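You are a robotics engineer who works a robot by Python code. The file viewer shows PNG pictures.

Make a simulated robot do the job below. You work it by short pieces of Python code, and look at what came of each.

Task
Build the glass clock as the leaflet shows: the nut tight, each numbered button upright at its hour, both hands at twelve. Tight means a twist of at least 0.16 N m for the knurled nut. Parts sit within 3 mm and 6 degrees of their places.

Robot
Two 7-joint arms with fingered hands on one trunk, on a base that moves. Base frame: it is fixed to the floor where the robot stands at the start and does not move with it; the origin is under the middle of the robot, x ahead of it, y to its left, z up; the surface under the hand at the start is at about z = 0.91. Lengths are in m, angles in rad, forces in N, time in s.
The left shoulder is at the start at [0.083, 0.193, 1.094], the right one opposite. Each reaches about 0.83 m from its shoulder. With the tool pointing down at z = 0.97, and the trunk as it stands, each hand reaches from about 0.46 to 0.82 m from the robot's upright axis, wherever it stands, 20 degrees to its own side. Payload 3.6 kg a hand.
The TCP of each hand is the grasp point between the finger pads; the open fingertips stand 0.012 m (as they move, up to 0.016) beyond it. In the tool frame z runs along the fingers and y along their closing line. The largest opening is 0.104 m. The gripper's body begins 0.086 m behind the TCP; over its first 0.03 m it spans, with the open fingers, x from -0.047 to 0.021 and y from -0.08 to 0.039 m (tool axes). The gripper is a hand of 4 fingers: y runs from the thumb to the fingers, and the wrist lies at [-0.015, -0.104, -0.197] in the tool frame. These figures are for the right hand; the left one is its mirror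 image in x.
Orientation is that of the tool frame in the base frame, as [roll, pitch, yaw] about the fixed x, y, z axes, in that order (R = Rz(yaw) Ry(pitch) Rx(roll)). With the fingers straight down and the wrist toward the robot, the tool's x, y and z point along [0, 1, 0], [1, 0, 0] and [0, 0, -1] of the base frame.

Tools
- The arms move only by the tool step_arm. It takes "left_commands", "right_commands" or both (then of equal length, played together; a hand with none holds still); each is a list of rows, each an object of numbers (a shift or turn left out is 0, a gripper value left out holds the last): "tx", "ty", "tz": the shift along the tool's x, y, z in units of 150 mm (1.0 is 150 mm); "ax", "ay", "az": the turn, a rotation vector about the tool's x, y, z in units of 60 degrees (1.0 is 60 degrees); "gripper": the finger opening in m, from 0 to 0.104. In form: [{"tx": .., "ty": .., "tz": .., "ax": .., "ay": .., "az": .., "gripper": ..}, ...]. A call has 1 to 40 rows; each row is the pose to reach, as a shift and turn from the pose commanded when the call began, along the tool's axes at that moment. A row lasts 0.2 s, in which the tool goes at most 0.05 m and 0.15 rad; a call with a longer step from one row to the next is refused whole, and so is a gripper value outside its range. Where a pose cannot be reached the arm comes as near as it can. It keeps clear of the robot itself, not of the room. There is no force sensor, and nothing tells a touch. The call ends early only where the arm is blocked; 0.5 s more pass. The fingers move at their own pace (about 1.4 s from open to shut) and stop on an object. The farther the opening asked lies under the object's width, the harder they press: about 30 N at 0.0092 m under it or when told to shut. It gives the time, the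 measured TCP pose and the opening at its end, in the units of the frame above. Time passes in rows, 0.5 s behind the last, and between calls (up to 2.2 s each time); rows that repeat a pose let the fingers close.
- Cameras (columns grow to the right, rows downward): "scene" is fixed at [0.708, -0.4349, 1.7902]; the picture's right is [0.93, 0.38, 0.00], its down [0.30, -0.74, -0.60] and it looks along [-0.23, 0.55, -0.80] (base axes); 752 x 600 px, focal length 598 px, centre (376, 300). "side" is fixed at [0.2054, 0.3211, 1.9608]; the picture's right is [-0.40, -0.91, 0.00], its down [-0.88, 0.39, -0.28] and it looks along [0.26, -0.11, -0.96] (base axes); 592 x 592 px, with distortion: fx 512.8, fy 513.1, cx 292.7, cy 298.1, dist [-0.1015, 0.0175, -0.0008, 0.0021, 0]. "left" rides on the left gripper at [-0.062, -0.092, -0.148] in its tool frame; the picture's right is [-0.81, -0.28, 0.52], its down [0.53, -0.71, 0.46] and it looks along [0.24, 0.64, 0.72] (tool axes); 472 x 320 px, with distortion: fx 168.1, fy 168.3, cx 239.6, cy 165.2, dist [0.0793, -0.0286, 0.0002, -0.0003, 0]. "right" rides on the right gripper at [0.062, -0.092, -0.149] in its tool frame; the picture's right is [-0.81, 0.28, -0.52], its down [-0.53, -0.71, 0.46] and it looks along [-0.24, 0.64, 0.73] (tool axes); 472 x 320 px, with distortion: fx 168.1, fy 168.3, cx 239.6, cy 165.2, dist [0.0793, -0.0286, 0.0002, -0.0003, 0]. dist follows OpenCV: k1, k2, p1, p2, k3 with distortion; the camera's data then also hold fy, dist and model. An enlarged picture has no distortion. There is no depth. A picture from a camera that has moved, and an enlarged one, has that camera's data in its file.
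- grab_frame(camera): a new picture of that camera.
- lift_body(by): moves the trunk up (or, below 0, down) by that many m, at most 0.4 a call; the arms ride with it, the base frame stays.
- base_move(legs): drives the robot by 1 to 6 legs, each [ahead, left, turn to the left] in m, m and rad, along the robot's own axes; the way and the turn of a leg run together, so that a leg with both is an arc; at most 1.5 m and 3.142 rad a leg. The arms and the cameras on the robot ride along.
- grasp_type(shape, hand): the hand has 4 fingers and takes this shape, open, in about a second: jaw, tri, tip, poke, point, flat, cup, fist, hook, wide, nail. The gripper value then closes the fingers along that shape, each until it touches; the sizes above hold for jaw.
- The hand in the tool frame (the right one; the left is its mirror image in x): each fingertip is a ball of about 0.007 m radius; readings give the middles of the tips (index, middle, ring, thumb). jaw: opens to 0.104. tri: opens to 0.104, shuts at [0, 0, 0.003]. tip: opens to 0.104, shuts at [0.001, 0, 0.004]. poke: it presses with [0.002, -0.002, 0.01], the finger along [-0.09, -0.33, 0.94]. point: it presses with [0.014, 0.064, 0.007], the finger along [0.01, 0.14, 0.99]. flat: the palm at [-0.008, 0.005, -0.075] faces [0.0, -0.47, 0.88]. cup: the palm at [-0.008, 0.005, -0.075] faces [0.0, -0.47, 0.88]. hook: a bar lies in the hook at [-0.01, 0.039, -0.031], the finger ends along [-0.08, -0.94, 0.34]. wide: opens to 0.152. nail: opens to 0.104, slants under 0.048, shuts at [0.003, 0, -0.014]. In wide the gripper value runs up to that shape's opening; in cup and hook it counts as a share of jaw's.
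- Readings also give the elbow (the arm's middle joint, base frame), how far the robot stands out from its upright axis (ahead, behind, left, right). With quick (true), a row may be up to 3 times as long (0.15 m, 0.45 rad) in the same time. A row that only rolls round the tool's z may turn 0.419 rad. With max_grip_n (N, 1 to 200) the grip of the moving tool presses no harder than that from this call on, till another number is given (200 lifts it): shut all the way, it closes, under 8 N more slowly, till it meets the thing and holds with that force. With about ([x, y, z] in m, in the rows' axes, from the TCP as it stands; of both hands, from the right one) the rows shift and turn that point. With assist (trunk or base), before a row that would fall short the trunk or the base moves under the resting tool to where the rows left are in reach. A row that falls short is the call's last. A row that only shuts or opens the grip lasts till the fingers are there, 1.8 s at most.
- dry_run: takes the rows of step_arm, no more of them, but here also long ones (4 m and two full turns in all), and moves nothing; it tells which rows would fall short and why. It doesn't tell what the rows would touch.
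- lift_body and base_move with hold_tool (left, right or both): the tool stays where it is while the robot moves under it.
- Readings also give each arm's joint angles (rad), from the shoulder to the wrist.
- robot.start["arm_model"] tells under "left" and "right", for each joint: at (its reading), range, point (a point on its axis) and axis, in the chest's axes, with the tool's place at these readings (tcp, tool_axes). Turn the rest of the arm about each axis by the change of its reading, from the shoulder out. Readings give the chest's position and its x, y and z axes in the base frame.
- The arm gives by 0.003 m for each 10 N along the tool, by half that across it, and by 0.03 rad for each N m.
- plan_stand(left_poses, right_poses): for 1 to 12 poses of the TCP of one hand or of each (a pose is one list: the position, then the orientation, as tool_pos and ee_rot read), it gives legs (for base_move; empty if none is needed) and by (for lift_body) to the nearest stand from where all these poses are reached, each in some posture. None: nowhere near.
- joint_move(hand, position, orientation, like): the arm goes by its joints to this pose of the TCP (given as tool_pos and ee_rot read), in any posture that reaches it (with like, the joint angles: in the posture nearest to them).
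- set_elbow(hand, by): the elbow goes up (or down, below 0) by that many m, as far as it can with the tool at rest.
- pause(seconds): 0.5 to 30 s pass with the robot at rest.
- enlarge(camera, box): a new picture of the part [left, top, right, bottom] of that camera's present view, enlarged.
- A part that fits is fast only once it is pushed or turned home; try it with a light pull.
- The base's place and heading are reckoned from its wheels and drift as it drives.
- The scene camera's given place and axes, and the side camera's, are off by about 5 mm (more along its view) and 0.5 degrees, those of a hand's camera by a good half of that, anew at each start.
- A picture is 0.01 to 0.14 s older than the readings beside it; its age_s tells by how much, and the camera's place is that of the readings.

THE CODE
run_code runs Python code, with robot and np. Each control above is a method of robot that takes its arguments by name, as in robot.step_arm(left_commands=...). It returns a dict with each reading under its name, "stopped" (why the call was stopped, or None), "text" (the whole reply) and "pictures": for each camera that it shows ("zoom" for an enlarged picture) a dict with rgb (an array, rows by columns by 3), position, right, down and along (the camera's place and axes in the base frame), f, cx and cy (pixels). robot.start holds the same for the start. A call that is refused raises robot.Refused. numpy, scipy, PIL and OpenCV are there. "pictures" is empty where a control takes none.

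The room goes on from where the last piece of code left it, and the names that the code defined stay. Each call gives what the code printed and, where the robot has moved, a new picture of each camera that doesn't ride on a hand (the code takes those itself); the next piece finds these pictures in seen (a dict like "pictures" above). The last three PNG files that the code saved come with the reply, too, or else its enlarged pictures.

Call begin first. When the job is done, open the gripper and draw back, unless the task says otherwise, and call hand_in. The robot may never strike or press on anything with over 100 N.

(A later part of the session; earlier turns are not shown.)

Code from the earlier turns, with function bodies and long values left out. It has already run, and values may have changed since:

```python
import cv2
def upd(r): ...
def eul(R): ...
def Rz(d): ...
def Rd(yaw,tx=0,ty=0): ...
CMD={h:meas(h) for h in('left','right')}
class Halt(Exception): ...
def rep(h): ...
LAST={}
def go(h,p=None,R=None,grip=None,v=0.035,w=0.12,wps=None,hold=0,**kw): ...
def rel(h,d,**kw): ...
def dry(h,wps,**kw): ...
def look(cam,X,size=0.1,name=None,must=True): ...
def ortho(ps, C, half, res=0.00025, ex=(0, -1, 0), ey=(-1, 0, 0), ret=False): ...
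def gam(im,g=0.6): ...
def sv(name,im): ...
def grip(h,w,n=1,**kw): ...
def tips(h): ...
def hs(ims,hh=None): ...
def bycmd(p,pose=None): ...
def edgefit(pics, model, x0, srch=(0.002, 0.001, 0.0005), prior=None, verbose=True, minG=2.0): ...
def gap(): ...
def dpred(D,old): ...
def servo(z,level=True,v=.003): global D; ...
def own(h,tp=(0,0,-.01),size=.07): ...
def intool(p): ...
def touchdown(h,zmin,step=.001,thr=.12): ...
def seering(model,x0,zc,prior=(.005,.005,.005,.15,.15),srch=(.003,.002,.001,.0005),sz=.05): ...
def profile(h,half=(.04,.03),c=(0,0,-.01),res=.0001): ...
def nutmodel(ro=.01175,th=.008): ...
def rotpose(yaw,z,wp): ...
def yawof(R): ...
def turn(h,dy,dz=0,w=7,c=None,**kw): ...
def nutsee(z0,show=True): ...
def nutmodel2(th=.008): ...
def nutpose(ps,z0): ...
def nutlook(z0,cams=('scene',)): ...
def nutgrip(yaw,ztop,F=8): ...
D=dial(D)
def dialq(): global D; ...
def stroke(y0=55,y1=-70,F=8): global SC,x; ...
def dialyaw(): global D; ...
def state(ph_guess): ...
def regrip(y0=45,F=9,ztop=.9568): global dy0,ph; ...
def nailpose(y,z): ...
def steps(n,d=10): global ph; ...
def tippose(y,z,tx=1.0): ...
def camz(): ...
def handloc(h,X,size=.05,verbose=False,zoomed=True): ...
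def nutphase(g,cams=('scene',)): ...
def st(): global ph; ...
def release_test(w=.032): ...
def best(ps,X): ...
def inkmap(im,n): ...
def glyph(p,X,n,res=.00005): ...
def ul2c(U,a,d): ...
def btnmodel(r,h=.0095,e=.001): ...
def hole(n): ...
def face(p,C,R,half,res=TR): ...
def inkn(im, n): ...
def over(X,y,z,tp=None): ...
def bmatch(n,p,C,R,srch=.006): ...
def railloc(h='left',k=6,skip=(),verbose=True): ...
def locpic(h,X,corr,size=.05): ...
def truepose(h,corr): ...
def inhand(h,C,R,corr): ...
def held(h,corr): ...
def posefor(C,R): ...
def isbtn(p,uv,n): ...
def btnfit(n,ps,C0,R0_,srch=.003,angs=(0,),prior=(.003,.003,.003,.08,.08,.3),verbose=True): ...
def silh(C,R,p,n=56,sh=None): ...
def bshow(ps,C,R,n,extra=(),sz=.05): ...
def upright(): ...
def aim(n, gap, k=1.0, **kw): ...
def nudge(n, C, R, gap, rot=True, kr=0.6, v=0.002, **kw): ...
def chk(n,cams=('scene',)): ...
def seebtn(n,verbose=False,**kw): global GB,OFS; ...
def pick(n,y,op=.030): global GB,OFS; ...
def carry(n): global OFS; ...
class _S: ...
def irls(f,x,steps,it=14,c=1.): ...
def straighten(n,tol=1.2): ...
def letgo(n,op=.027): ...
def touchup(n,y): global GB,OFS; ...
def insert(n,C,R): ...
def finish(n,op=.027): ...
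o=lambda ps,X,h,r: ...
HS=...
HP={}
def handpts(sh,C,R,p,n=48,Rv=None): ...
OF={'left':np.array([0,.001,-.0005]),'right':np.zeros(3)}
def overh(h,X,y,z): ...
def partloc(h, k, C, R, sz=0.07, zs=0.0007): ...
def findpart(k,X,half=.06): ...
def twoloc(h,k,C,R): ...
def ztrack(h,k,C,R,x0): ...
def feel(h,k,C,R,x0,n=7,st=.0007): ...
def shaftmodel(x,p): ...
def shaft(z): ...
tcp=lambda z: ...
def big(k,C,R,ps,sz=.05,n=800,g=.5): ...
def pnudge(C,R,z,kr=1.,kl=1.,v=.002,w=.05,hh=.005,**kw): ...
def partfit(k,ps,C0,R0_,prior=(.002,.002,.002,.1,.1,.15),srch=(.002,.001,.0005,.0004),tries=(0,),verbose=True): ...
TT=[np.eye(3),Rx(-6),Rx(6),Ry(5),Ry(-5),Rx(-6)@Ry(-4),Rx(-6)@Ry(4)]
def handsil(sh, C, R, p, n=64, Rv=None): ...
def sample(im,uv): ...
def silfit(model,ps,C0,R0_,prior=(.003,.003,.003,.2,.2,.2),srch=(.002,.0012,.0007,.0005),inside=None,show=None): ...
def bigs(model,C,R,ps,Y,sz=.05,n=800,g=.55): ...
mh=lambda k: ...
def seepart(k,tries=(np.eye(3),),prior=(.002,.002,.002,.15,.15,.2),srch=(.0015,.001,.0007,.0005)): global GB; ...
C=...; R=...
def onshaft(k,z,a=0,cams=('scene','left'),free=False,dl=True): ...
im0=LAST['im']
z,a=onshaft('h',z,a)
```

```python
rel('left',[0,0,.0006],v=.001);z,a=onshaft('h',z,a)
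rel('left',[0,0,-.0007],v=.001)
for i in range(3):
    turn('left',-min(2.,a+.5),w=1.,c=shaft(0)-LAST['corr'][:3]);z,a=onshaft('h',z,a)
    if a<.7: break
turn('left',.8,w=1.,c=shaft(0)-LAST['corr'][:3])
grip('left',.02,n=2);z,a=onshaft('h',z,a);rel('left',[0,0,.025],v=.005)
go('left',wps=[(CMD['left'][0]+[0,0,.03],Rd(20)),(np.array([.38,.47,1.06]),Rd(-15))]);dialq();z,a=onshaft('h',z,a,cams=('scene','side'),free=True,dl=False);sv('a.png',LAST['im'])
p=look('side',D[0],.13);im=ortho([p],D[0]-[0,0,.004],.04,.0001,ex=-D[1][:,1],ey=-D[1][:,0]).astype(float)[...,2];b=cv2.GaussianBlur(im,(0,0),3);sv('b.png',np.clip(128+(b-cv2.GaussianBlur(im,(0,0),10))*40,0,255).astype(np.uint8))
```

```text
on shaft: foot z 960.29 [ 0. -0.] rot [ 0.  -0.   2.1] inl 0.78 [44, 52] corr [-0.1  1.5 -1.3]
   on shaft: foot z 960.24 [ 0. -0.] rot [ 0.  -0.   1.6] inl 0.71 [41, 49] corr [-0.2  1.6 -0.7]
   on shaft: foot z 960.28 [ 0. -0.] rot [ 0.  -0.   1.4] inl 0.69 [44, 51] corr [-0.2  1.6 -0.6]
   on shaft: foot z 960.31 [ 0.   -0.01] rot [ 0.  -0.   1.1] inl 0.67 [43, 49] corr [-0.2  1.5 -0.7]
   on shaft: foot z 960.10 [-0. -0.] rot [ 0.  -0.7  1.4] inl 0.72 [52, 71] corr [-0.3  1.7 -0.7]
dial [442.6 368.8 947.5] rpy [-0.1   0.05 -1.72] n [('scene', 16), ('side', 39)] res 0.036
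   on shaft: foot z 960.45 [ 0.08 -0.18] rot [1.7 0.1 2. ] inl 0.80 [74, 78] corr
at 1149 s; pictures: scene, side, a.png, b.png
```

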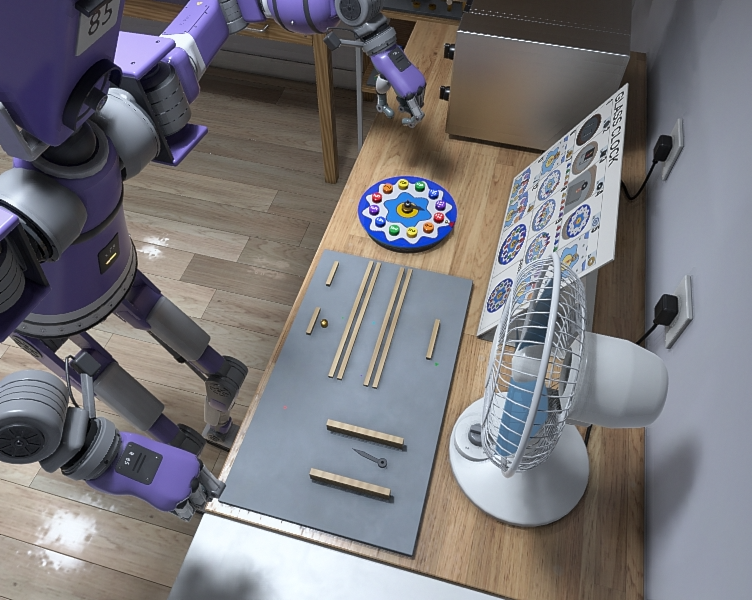

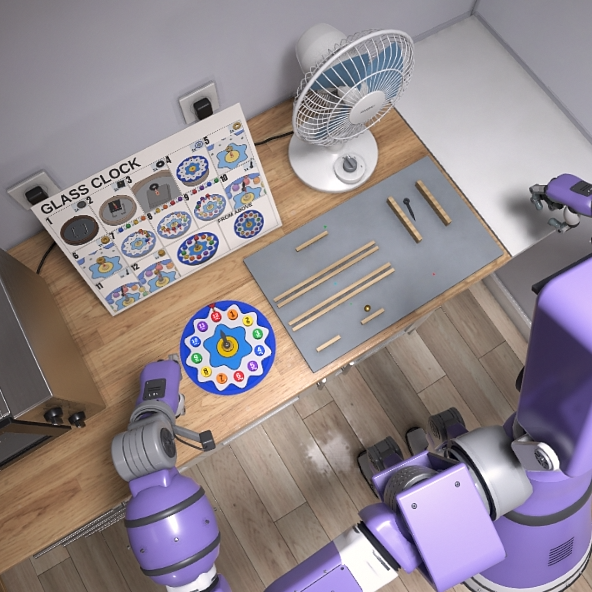

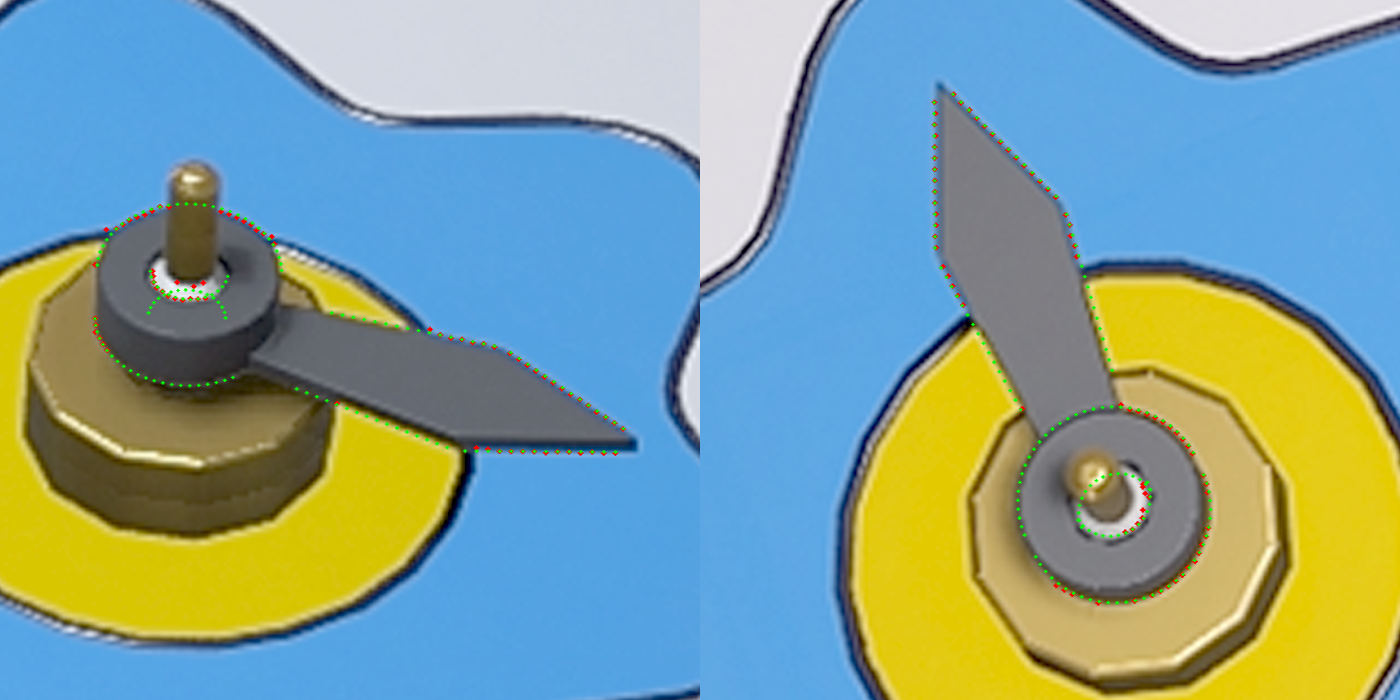

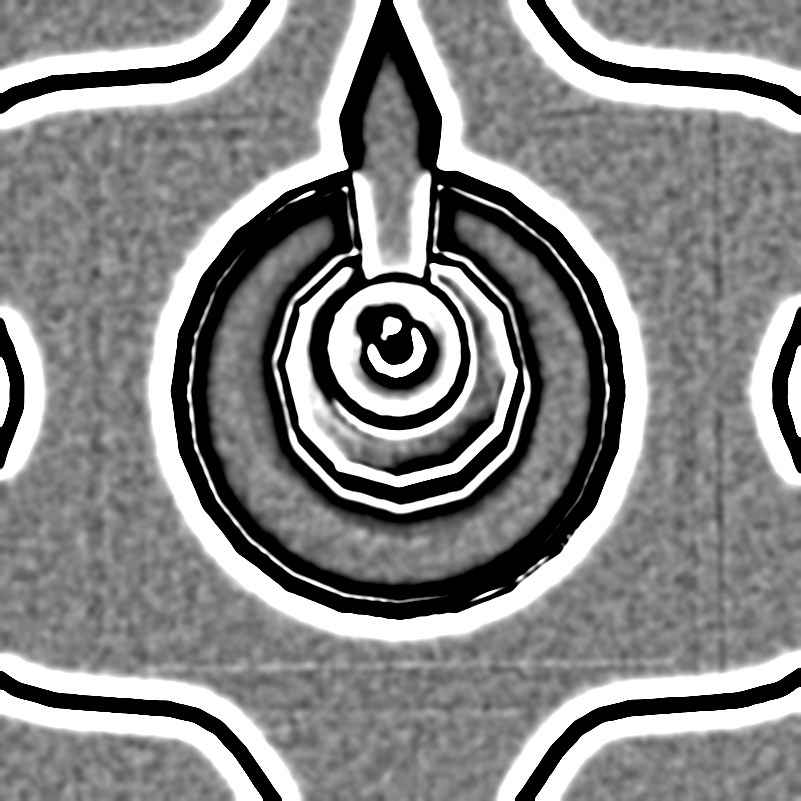

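```python
C,R=findpart('m',np.array([.575,-.123,.927]),.027) if False else HP['m'];RS=np.array([.425,-.06,.9258]);OF['right']=np.array([-.0005,0,-.0005]);y=-3
t=dry('right',[overh('right',C,y,.99),overh('right',C,y,.914),overh('right',C,y,.98),overh('right',RS,50,.98),overh('right',RS,108,.97),overh('right',RS,108,.914)]);print(t[:400])
print(dry('left',[(np.array([.45,.15,1.03]),Rd(-20)),overh('left',RS,-40,.97),overh('left',RS,-40,.914)])[:300])
if t.startswith('every'):
    go('right',wps=[overh('right',C,y,1.0),overh('right',C,y,.955)],grip=.023);x=partloc('right','m',C,R,.085);im0=LAST['im'];OF['right']=x
    go('right',*overh('right',C,y,.936),v=.006);x=partloc('right','m',C,R,.085);rep('right')
    sv('a.png',hs([im0,LAST['im'],gam(robot.grab_frame(camera='right')['pictures']['right']['rgb'],.7)]))
```

```text
every row is in reach
right fingertips at the last pose, as now bent (base frame): [[0.419, -0.041, 0.927], [0.436, -0.06, 0.963], [0.453, -0.058, 0.971], [0.43, -0.079, 0.93]]
every row is in reach
left fingertips at the last pose, as now bent (base frame): [[0.44, -0.073, 0.925], [0.431, -0.05, 0.96], [0.439, -0.035, 0.967], [0.413, -0.049, 0.927]]
   partloc [-0.61 -0.54  0.32] reading [-0.7 -0.3 -0.7] inl 0.82
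   partloc [-0.12 -0.86 -0.87] reading [ 0.1 -0.2 -0.7] inl 0.75
right at [ 0.5933 -0.1245  0.935 ] err mm [ 0.1 -0.2 -0.7] deg [0.23 0.08 0.15] w 0.0241 q [ 1.66  0.67 -1.36  1.7   0.74 -1.3   1.13] chest z 1.2184
at 1152 s; pictures: scene, side, a.png
```

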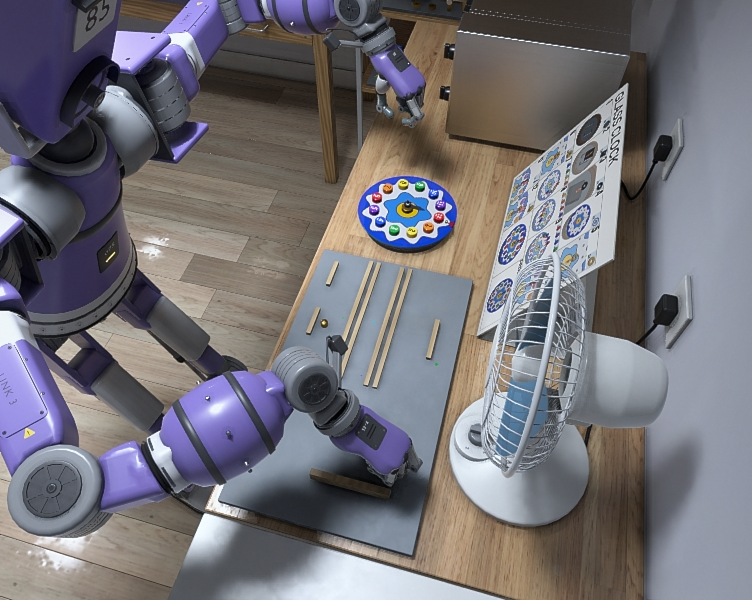

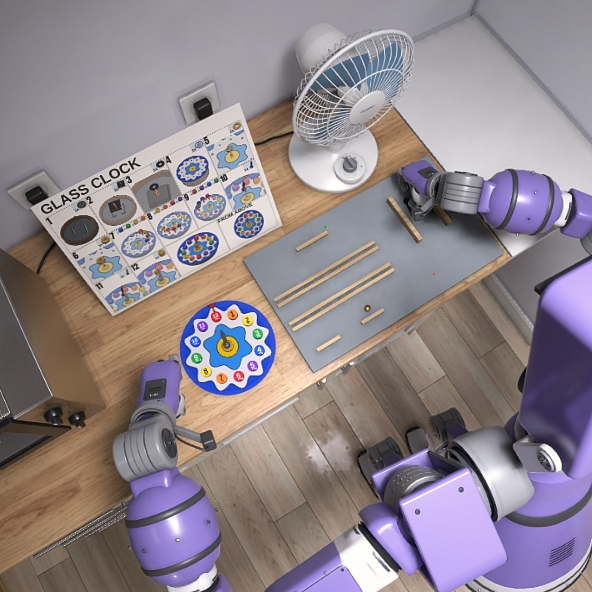

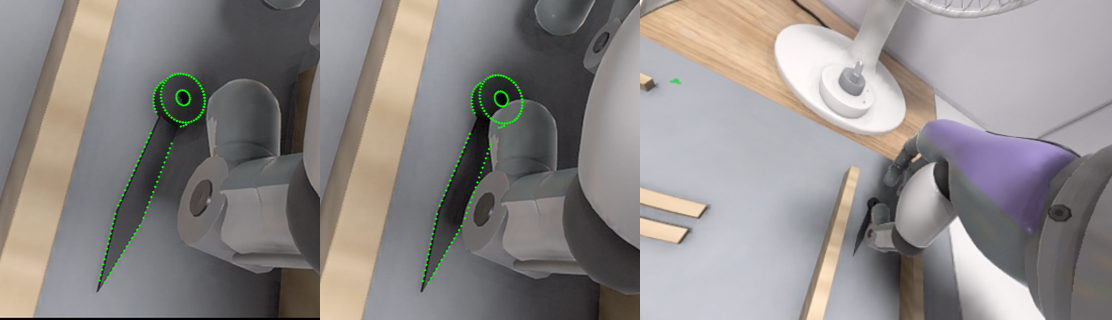

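```python
OF['right']=np.array([-.0002,-.0006,-.0006])
for z in(.926,.920,.9175,.9165):
    go('right',*overh('right',C,y,z),v=.003,tol=(3,1));x=partloc('right','m',C,R,.085)
im0=LAST['im'];grip('right',0,n=3,max_grip_n=5);print(tips('right')[[0,3]].round(4));x=partloc('right','m',C,R,.085);im1=LAST['im']
GB=inhand('right',C,R,np.r_[OF['right'],0,0,0]);rel('right',[0,0,.01],v=.002);rel('right',[0,0,.04],v=.006)
c=np.r_[OF['right'],0,0,0];C1,R1=held('right',c);SHR=0;C1,R1=partfit('m',[locpic('right',C1+R1[:,0]*.018,c,.09)],C1,R1,tries=(-4,0,4),prior=(.001,.001,.0005,.05,.05,.1));GB=inhand('right',C1,R1,c);print(tips('right')[[0,3]].round(4));sv('a.png',hs([im0,im1,LAST['im']]))
```

```text
partloc [ 0.28 -0.35 -0.68] reading [ 1.2 -0.3 -1. ] inl 0.68
   partloc [-0.26 -0.82 -0.31] reading [-0.3  0.8 -0.1] inl 0.55
   partloc [-0.46 -0.64 -0.27] reading [-0.5  0.4 -0.4] inl 0.52
   partloc [-0.32 -0.79 -0.8 ] reading [ 0.1 -0.3  0.4] inl 0.52
[[ 0.0039  0.0102 -0.0135]
 [ 0.003  -0.0143 -0.0153]]
   partloc [0.05 0.17 0.57] reading [ 0.1 -0.3  0.9] inl 0.51
   part [ 593.57 -125.82  976.62] [  0.9   0.5 171. ] inl 0.49
[[ 0.0039  0.0102 -0.0135]
 [ 0.003  -0.0143 -0.0153]]
at 1160 s; pictures: scene, side, a.png
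```

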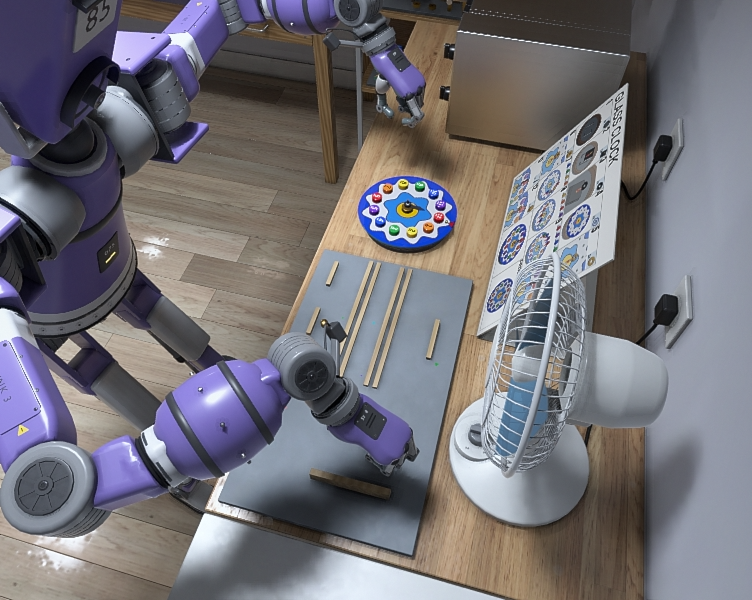

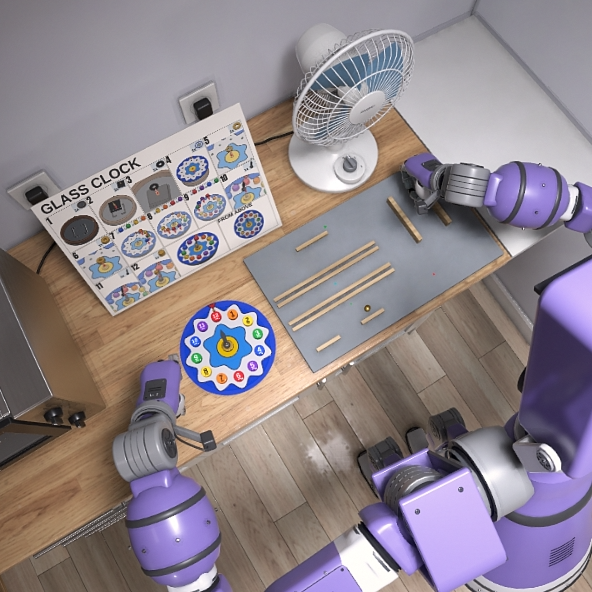

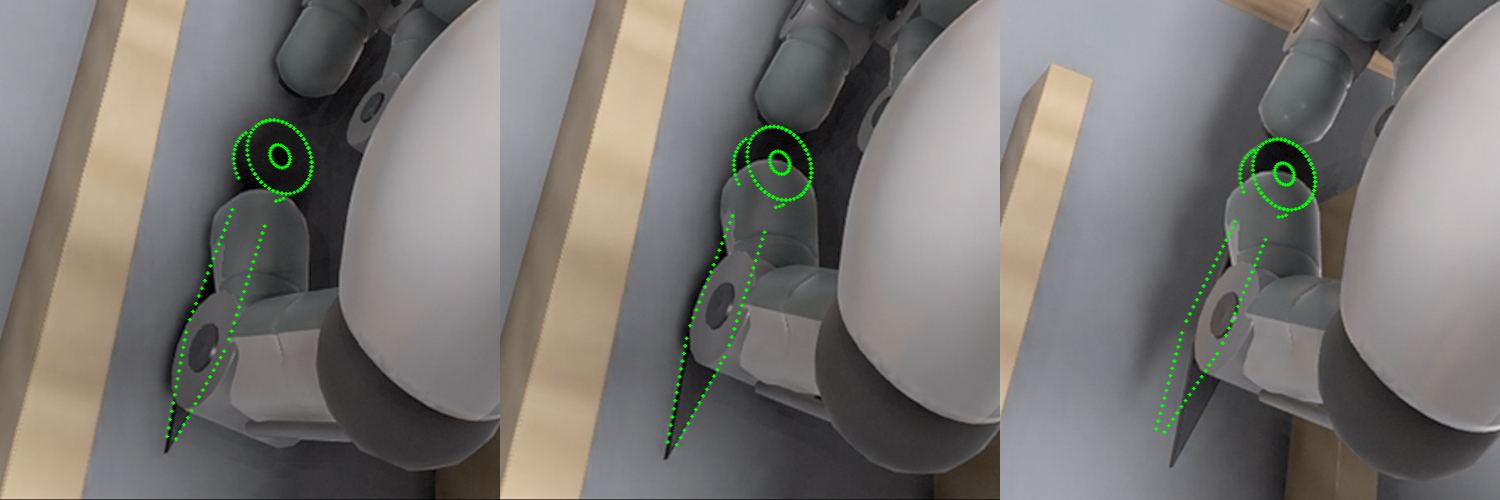

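```python
go('right',wps=[overh('right',C,y,.985),overh('right',RS,55,.985),overh('right',RS,108,.97)],v=.015,w=.08)
OF['right']=np.array([0,0,-.0005]);go('right',*overh('right',RS,108,.925),v=.008);rep('right');im0=gam(own('right',size=.09)['rgb'],.6)
go('right',*overh('right',RS,108,.9175),v=.002);rep('right')
grip('right',.022,n=2);rel('right',[0,0,.012],v=.004);rel('right',[0,0,.05],v=.02)
go('right',wps=[(np.array([.43,-.18,1.03]),Rd(60)),(np.array([.40,-.30,1.06]),Rd(15))])
C,R=findpart('m',RS+[.005,-.018,0],.045);sv('a.png',hs([im0,LAST['im']],500))
```

```text
right at [ 0.4273 -0.0589  0.9251] err mm [ 1.2 -0.3 -0.4] deg [ 0.16 -0.19  0.2 ] w 0.0071 q [ 1.6   0.74 -1.33  1.78  1.8  -1.2  -0.98] chest z 1.2198
right at [ 0.427  -0.0588  0.9183] err mm [ 0.9 -0.2  0.3] deg [ 0.16 -0.19  0.2 ] w 0.0071 q [ 1.58  0.73 -1.33  1.77  1.79 -1.19 -0.99] chest z 1.2198
   part [425.88 -61.82 931.3 ] [  0.6   0.  -73.2] inl 0.86
at 1175 s; pictures: scene, side, a.png
```

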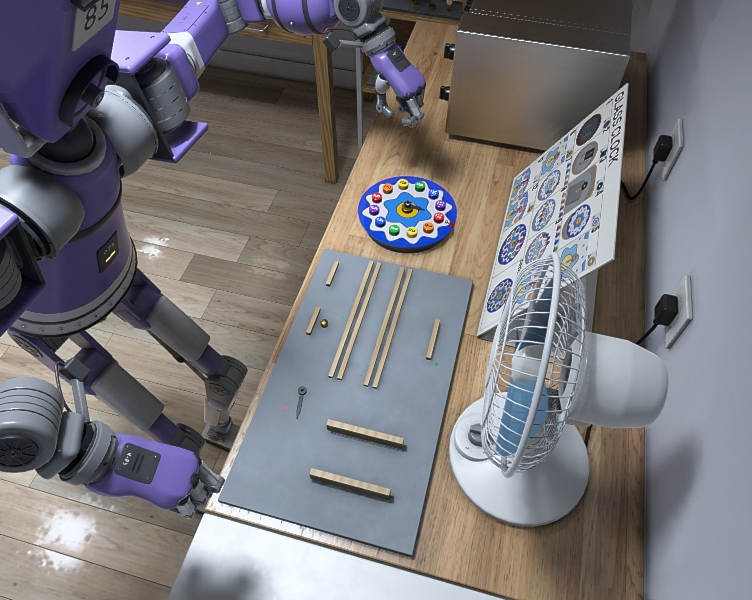

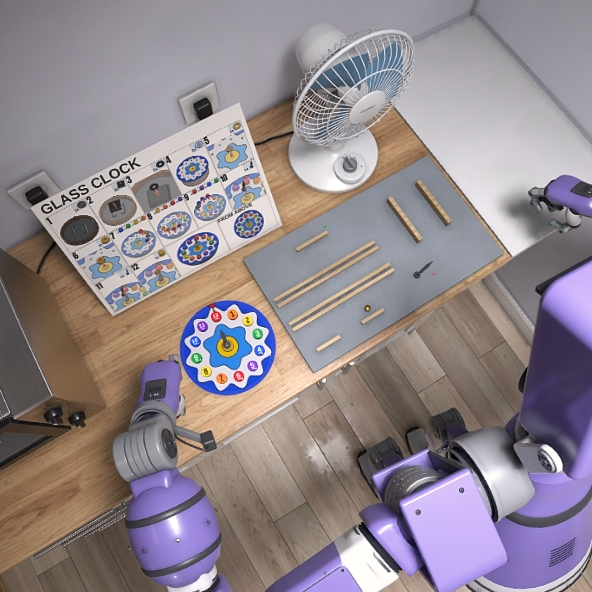

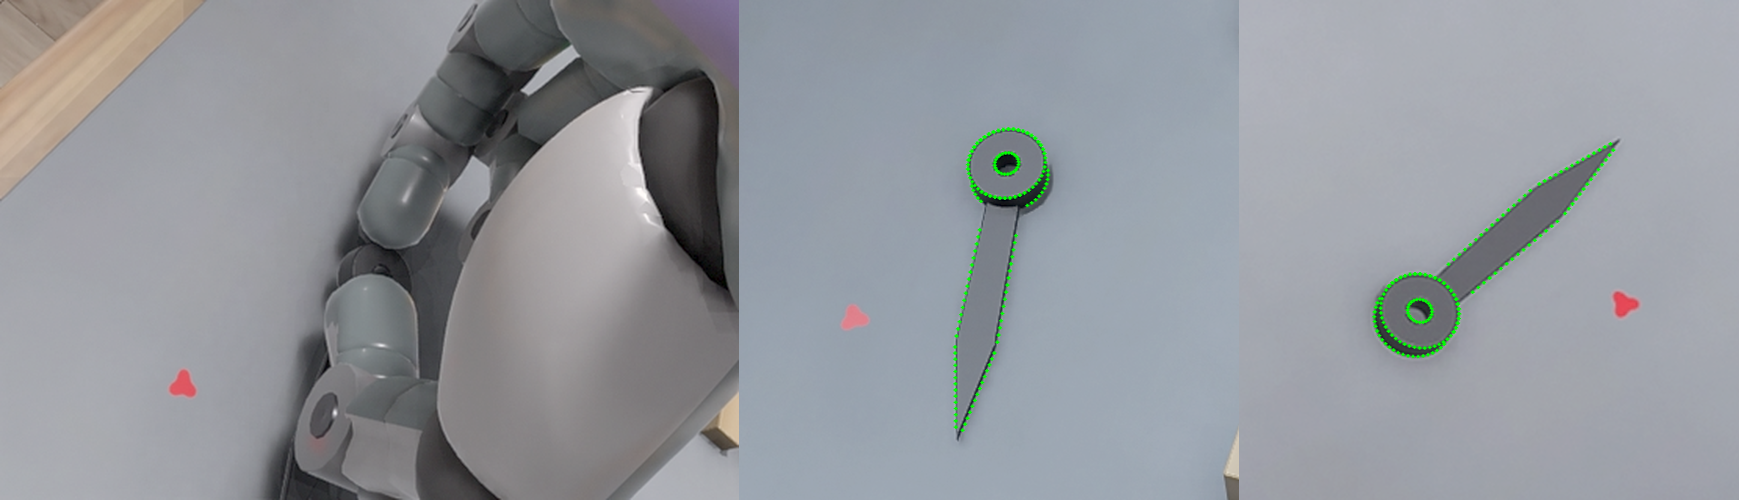

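```python
C,R=HP['m'];y=-45;OF['left']=np.array([0,.0005,-.0005])
go('left',wps=[(np.array([.45,.15,1.03]),Rd(-20)),overh('left',C,y,.98),overh('left',C,y,.935)],grip=.023);x=partloc('left','m',C,R,.085);im0=LAST['im'];OF['left']=x
go('left',*overh('left',C,y,.924),v=.005);x=partloc('left','m',C,R,.085);OF['left']=x
go('left',*overh('left',C,y,.9185),v=.003);x=partloc('left','m',C,R,.085);im1=LAST['im'];print(tips('left')[[0,3]].round(4));rep('left')
def ztrack(h,k,C,R,x0):
    X=C+R[:,0]*HS[k][3]*.35;p=bycmd(look(h,X,.08));md=lambda x,p:handpts(HS[k],C-x,R,p)
    x=edgefit([p],md,x0,srch=(.0015,.0008,.0005),prior=np.array([.0001,.0001,.002])/4,verbose=False)
    ray_=C-p['position'];ray_/=-ray_[2];return x,x[2]+(x[:2]-x0[:2])@ray_[:2]/(ray_[:2]@ray_[:2])
out=feel('left','m',C,R,x,n=8);sv('a.png',hs([im0,im1]))
```

```text
partloc [-0.87 -0.18  1.75] reading [-1.2  0.9  0.6] inl 0.73
   partloc [-1.3  -0.35  2.48] reading [-1.3  0.6  0. ] inl 0.75
   partloc [-0.84 -0.74  1.91] reading [-0.2  1.1  1. ] inl 0.67
[[-0.0029  0.0196 -0.0131]
 [-0.0019 -0.0191 -0.0155]]
left at [ 0.4299 -0.0594  0.917 ] err mm [-0.2  1.1  1. ] deg [-0.06  0.19  0.15] w 0.0225 q [ 1.85  0.47 -1.75  2.04  0.8  -1.01  1.01] chest z 1.2209
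   cmd 915.3 true 917.15 off 1.83 reading 0.2
   cmd 914.6 true 916.98 off 2.37 reading 0.6
   cmd 913.9 true 916.68 off 2.77 reading 2.1
at 1183 s; pictures: scene, side, a.png
```

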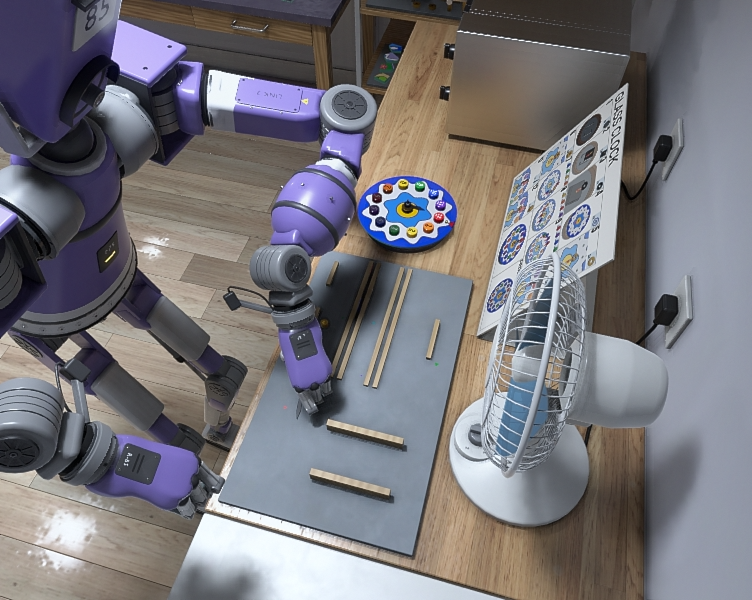

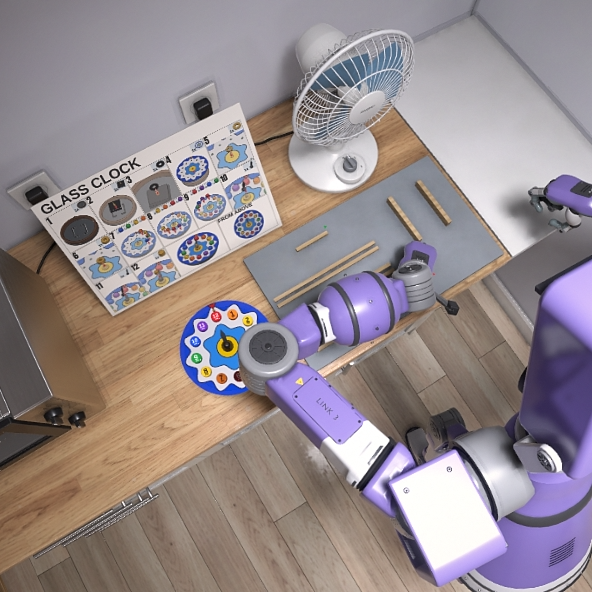

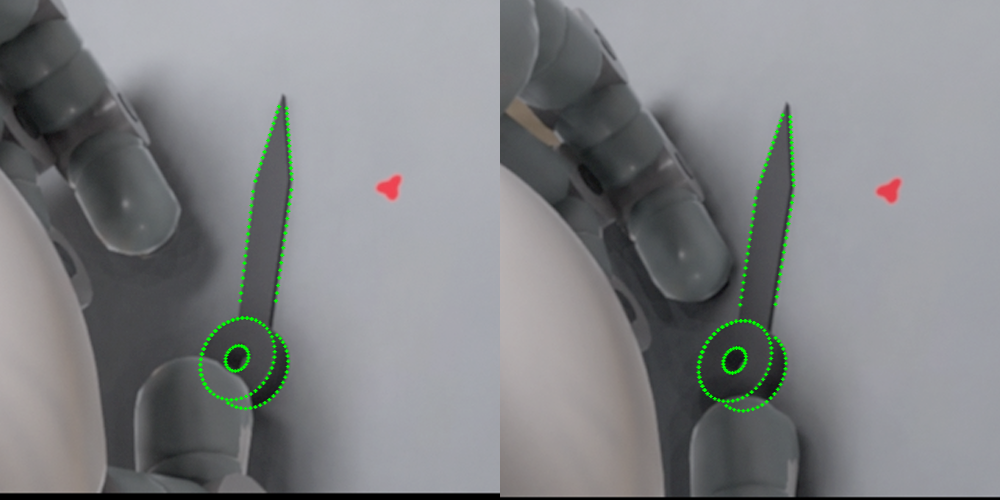

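```python
rel('left',[-.0007,.0001,.0028],v=.001);xx,zz=ztrack('left','m',C,R,x);print(CMD['left'][0][2],CMD['left'][0][2]+zz)
d=.9183-(CMD['left'][0][2]+zz)
if abs(d)>.0003: rel('left',[0,0,d]);xx,zz=ztrack('left','m',C,R,x);print(CMD['left'][0][2]+zz)
grip('left',0,n=3,max_grip_n=5);print(tips('left')[[0,3]].round(4))
c=np.r_[x[:2]+[.0011,-.0002],.0004,0,0,0];C1,R1=partfit('m',[locpic('left',C+R[:,0]*.018,c,.085)],C,R,tries=(-4,0,4,8),prior=(.001,.001,.0001,.003,.003,.2));im0=LAST['im'];GB=inhand('left',C1,R1,c);print(GB[0].round(4))
rel('left',[0,0,.01],v=.002);rel('left',[0,0,.04],v=.008)
C1,R1=held('left',c);C1,R1=partfit('m',[locpic('left',C1+R1[:,0]*.018,c,.085)],C1,R1,tries=(-3,0,3),prior=(.001,.001,.0003,.05,.05,.1));im1=LAST['im'];print(tips('left')[[0,3]].round(4))
Rh=Rd(yawof(D[1]@GB[1].T));print(yawof(Rh));OF['left']=np.array([0,.001,-.0005]);tcp=lambda z:shaft(z+.005)-Rh@GB[0]-OF['left']
go('left',wps=[(CMD['left'][0]+[0,0,.035],CMD['left'][1]),(tcp(1.015),Rh)],v=.015,w=.06);go('left',tcp(.984),Rh,v=.006);dialyaw()
C,R=seepart('m',tries=TT[:5]+[Rz(4),Rz(-4)],srch=(.003,.0015,.001,.0007,.0005));sv('a.png',LAST['im']);sv('b.png',hs([im0,im1]))
```

```text
0.9167150372265984 0.918325012018905
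[[-0.0048  0.0091 -0.014 ]
 [-0.0021 -0.0133 -0.0162]]
   part [404.72 -56.22 958.64] [-22.6   9.7 -68.5] inl 0.43
[-0.014  -0.0213 -0.0415]
   part [ 381.56  -50.83 1038.62] [-27.   23.  -57.5] inl 0.54
[[-0.0032  0.0088 -0.0141]
 [-0.0021 -0.0133 -0.0162]]
17.1278497563508
   foot [ -1.73  -6.09 990.13] rot [-17.8  13.4  -1.2] corr [0.5 1.4 1.1] in hand [-18.4 -23.9 -45.6] inl 0.84 [12, 62]
at 1197 s; pictures: scene, side, a.png, b.png
```

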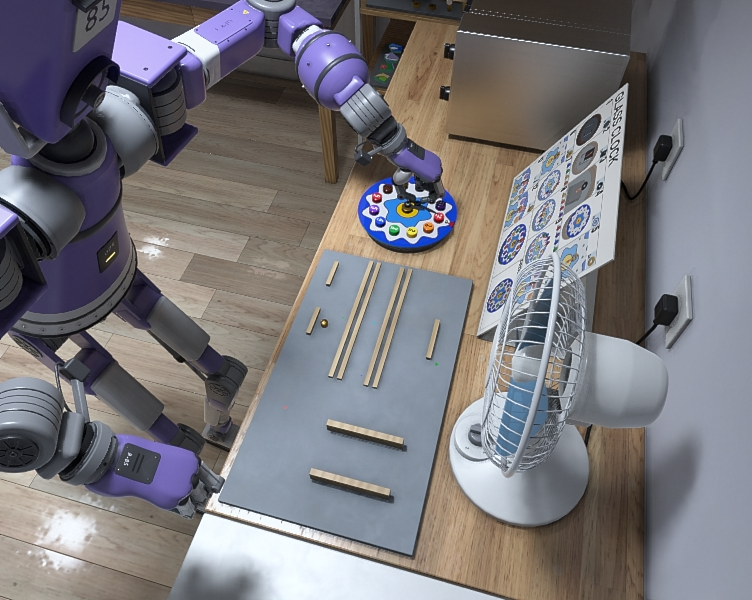

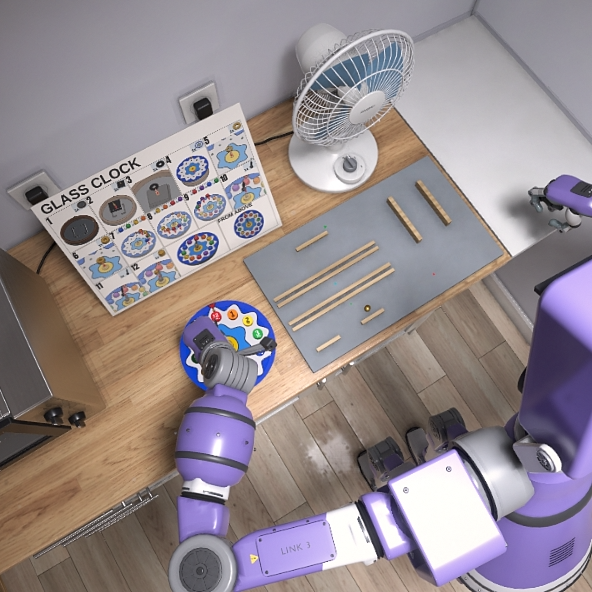

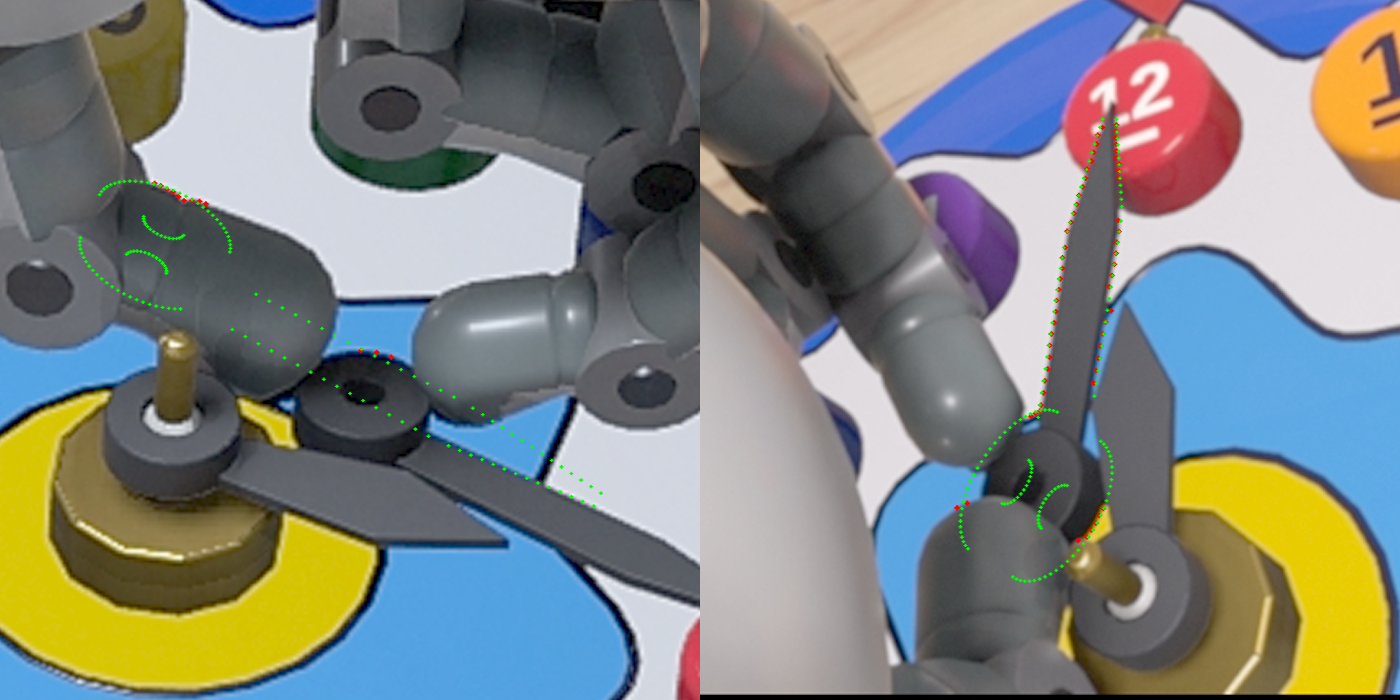

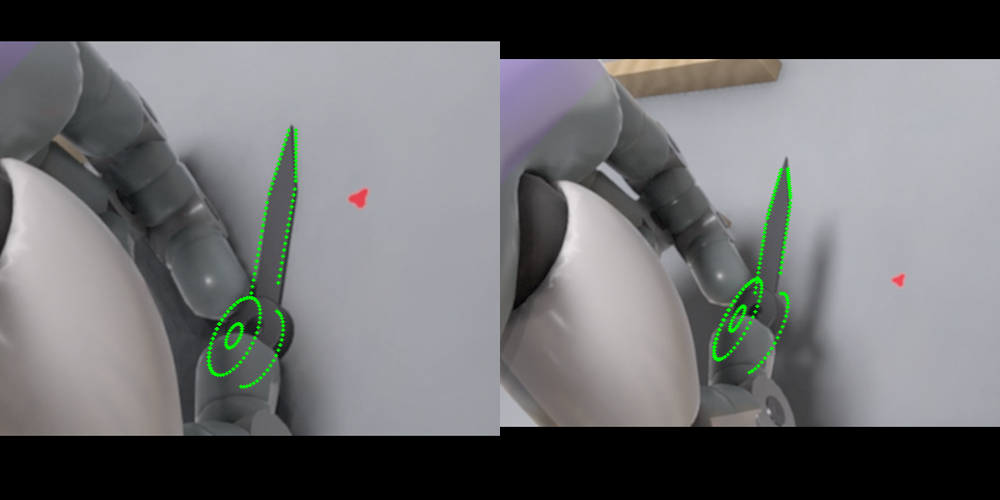

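```python
rep('left');rel('left',[0,0,.035],v=.004);rep('left');print(tips('left')[[0,3]].round(4))
print(dialyaw(),D[0]);z,a=onshaft('h',.9602,2,cams=('scene',));im0=LAST['im']
GB=(np.array([-.0032,-.003,-.0132]),Rd(-45).T@Rz(-66));OF['left']=np.array([.0003,.0013,-.0005])
C,R=seepart('m',tries=TT[:5]+[Rz(4),Rz(-4),Rz(8),Rz(-8)],srch=(.003,.0015,.001,.0007,.0005));sv('a.png',LAST['im']);sv('b.png',im0)
```

```text
left at [0.4587 0.3897 0.9497] err mm [-0.4  2.8  1.7] deg [-0.07 -0.18  0.02] w 0.0059 q [ 1.84  1.53 -1.64  2.1   0.88 -1.02  1.1 ] chest z 1.2191
left at [0.4589 0.3875 0.9827] err mm [-0.2  0.6 -0.3] deg [-0.01 -0.16  0.02] w 0.0053 q [ 1.89  1.54 -1.57  2.12  0.97 -1.1   1.03] chest z 1.2191
[[-0.0043  0.0087 -0.0126]
 [-0.0028 -0.0131 -0.0154]]
-1.7296663933639527 [0.4425 0.3688 0.9475]
   on shaft: foot z 960.34 [0. 0.] rot [0.  0.  2.3] inl 0.69 [64] corr 
   foot [ 15.87  11.19 990.74] rot [-3.4 -1.7 -9.9] corr [ 0.6  0.7 -0.5] in hand [ -7.1  -3.3 -13.3] inl 0.81 [55, 67]
at 1200 s; pictures: scene, side, a.png, b.png
```

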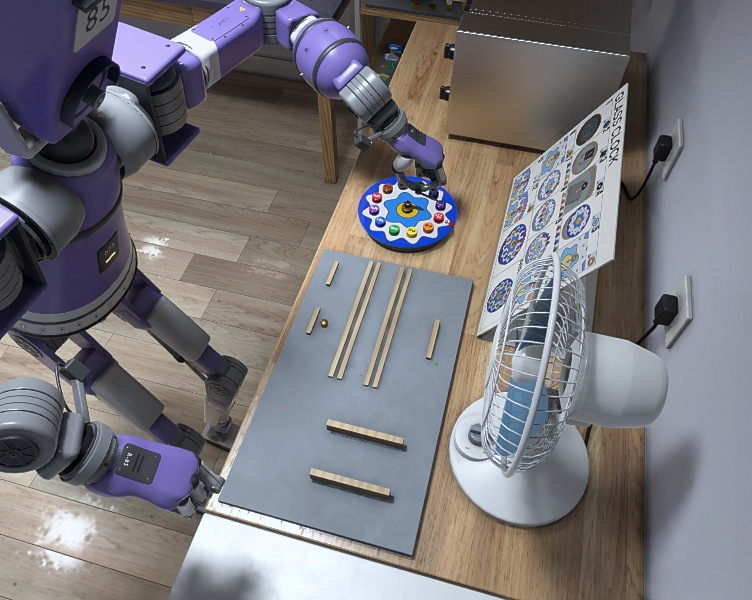

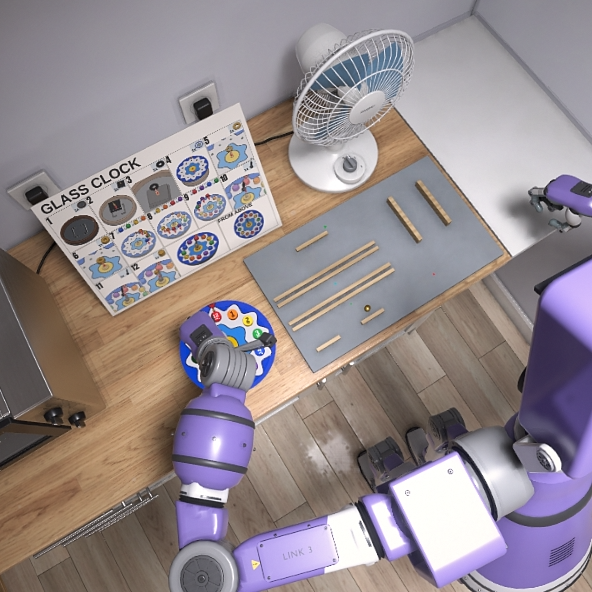

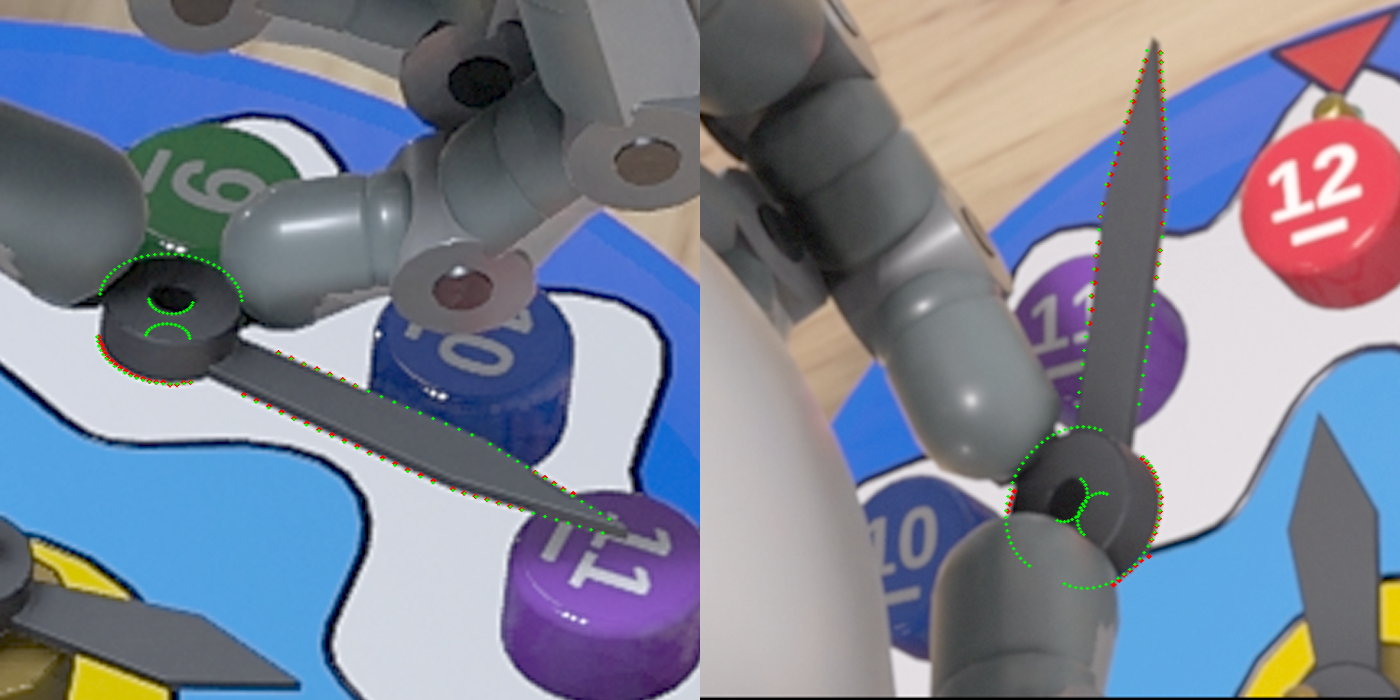

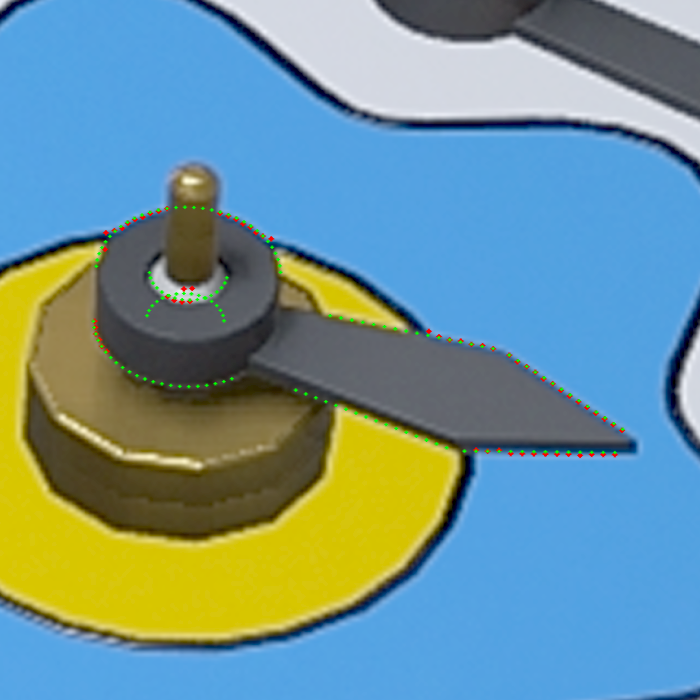

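```python
def sane():
    g=GB[0]*1000
    if not(-10<g[0]<2 and -8<g[1]<2 and -18<g[2]<-9): raise Halt('in-hand fit not plausible %s'%g)
sane();pnudge(C,R,.988,v=.004,w=.04);C,R=seepart('m',tries=TT[:3]);sane()
pnudge(C,R,.981,kr=.6,v=.002);C,R=seepart('m',tries=TT[:3]);sane();im0=LAST['im']
upd(robot.pause(seconds=.5));C,R=seepart('m',tries=TT[:3]);print(tips('left')[[0,3]].round(4));sv('a.png',np.vstack([im0,LAST['im']]))
```

```text
foot [ -0.02   1.01 988.05] rot [ 0.9 -0.8 -0.6] corr [ 0.4  1.5 -0.1] in hand [ -7.   -3.2 -12.9] inl 0.79 [93, 68]
   foot [  0.12  -0.1  981.19] rot [-0.7  0.8  0.5] corr [ 0.4  1.6 -0.1] in hand [ -7.1  -3.2 -13.2] inl 0.82 [87, 64]
   foot [  0.06  -0.23 981.32] rot [-0.7  1.1  0.7] corr [ 0.3  1.6 -0. ] in hand [ -7.2  -3.2 -13.2] inl 0.81 [86, 64]
[[-0.0043  0.0087 -0.0126]
 [-0.0028 -0.0131 -0.0154]]
at 1203 s; pictures: scene, side, a.png
```

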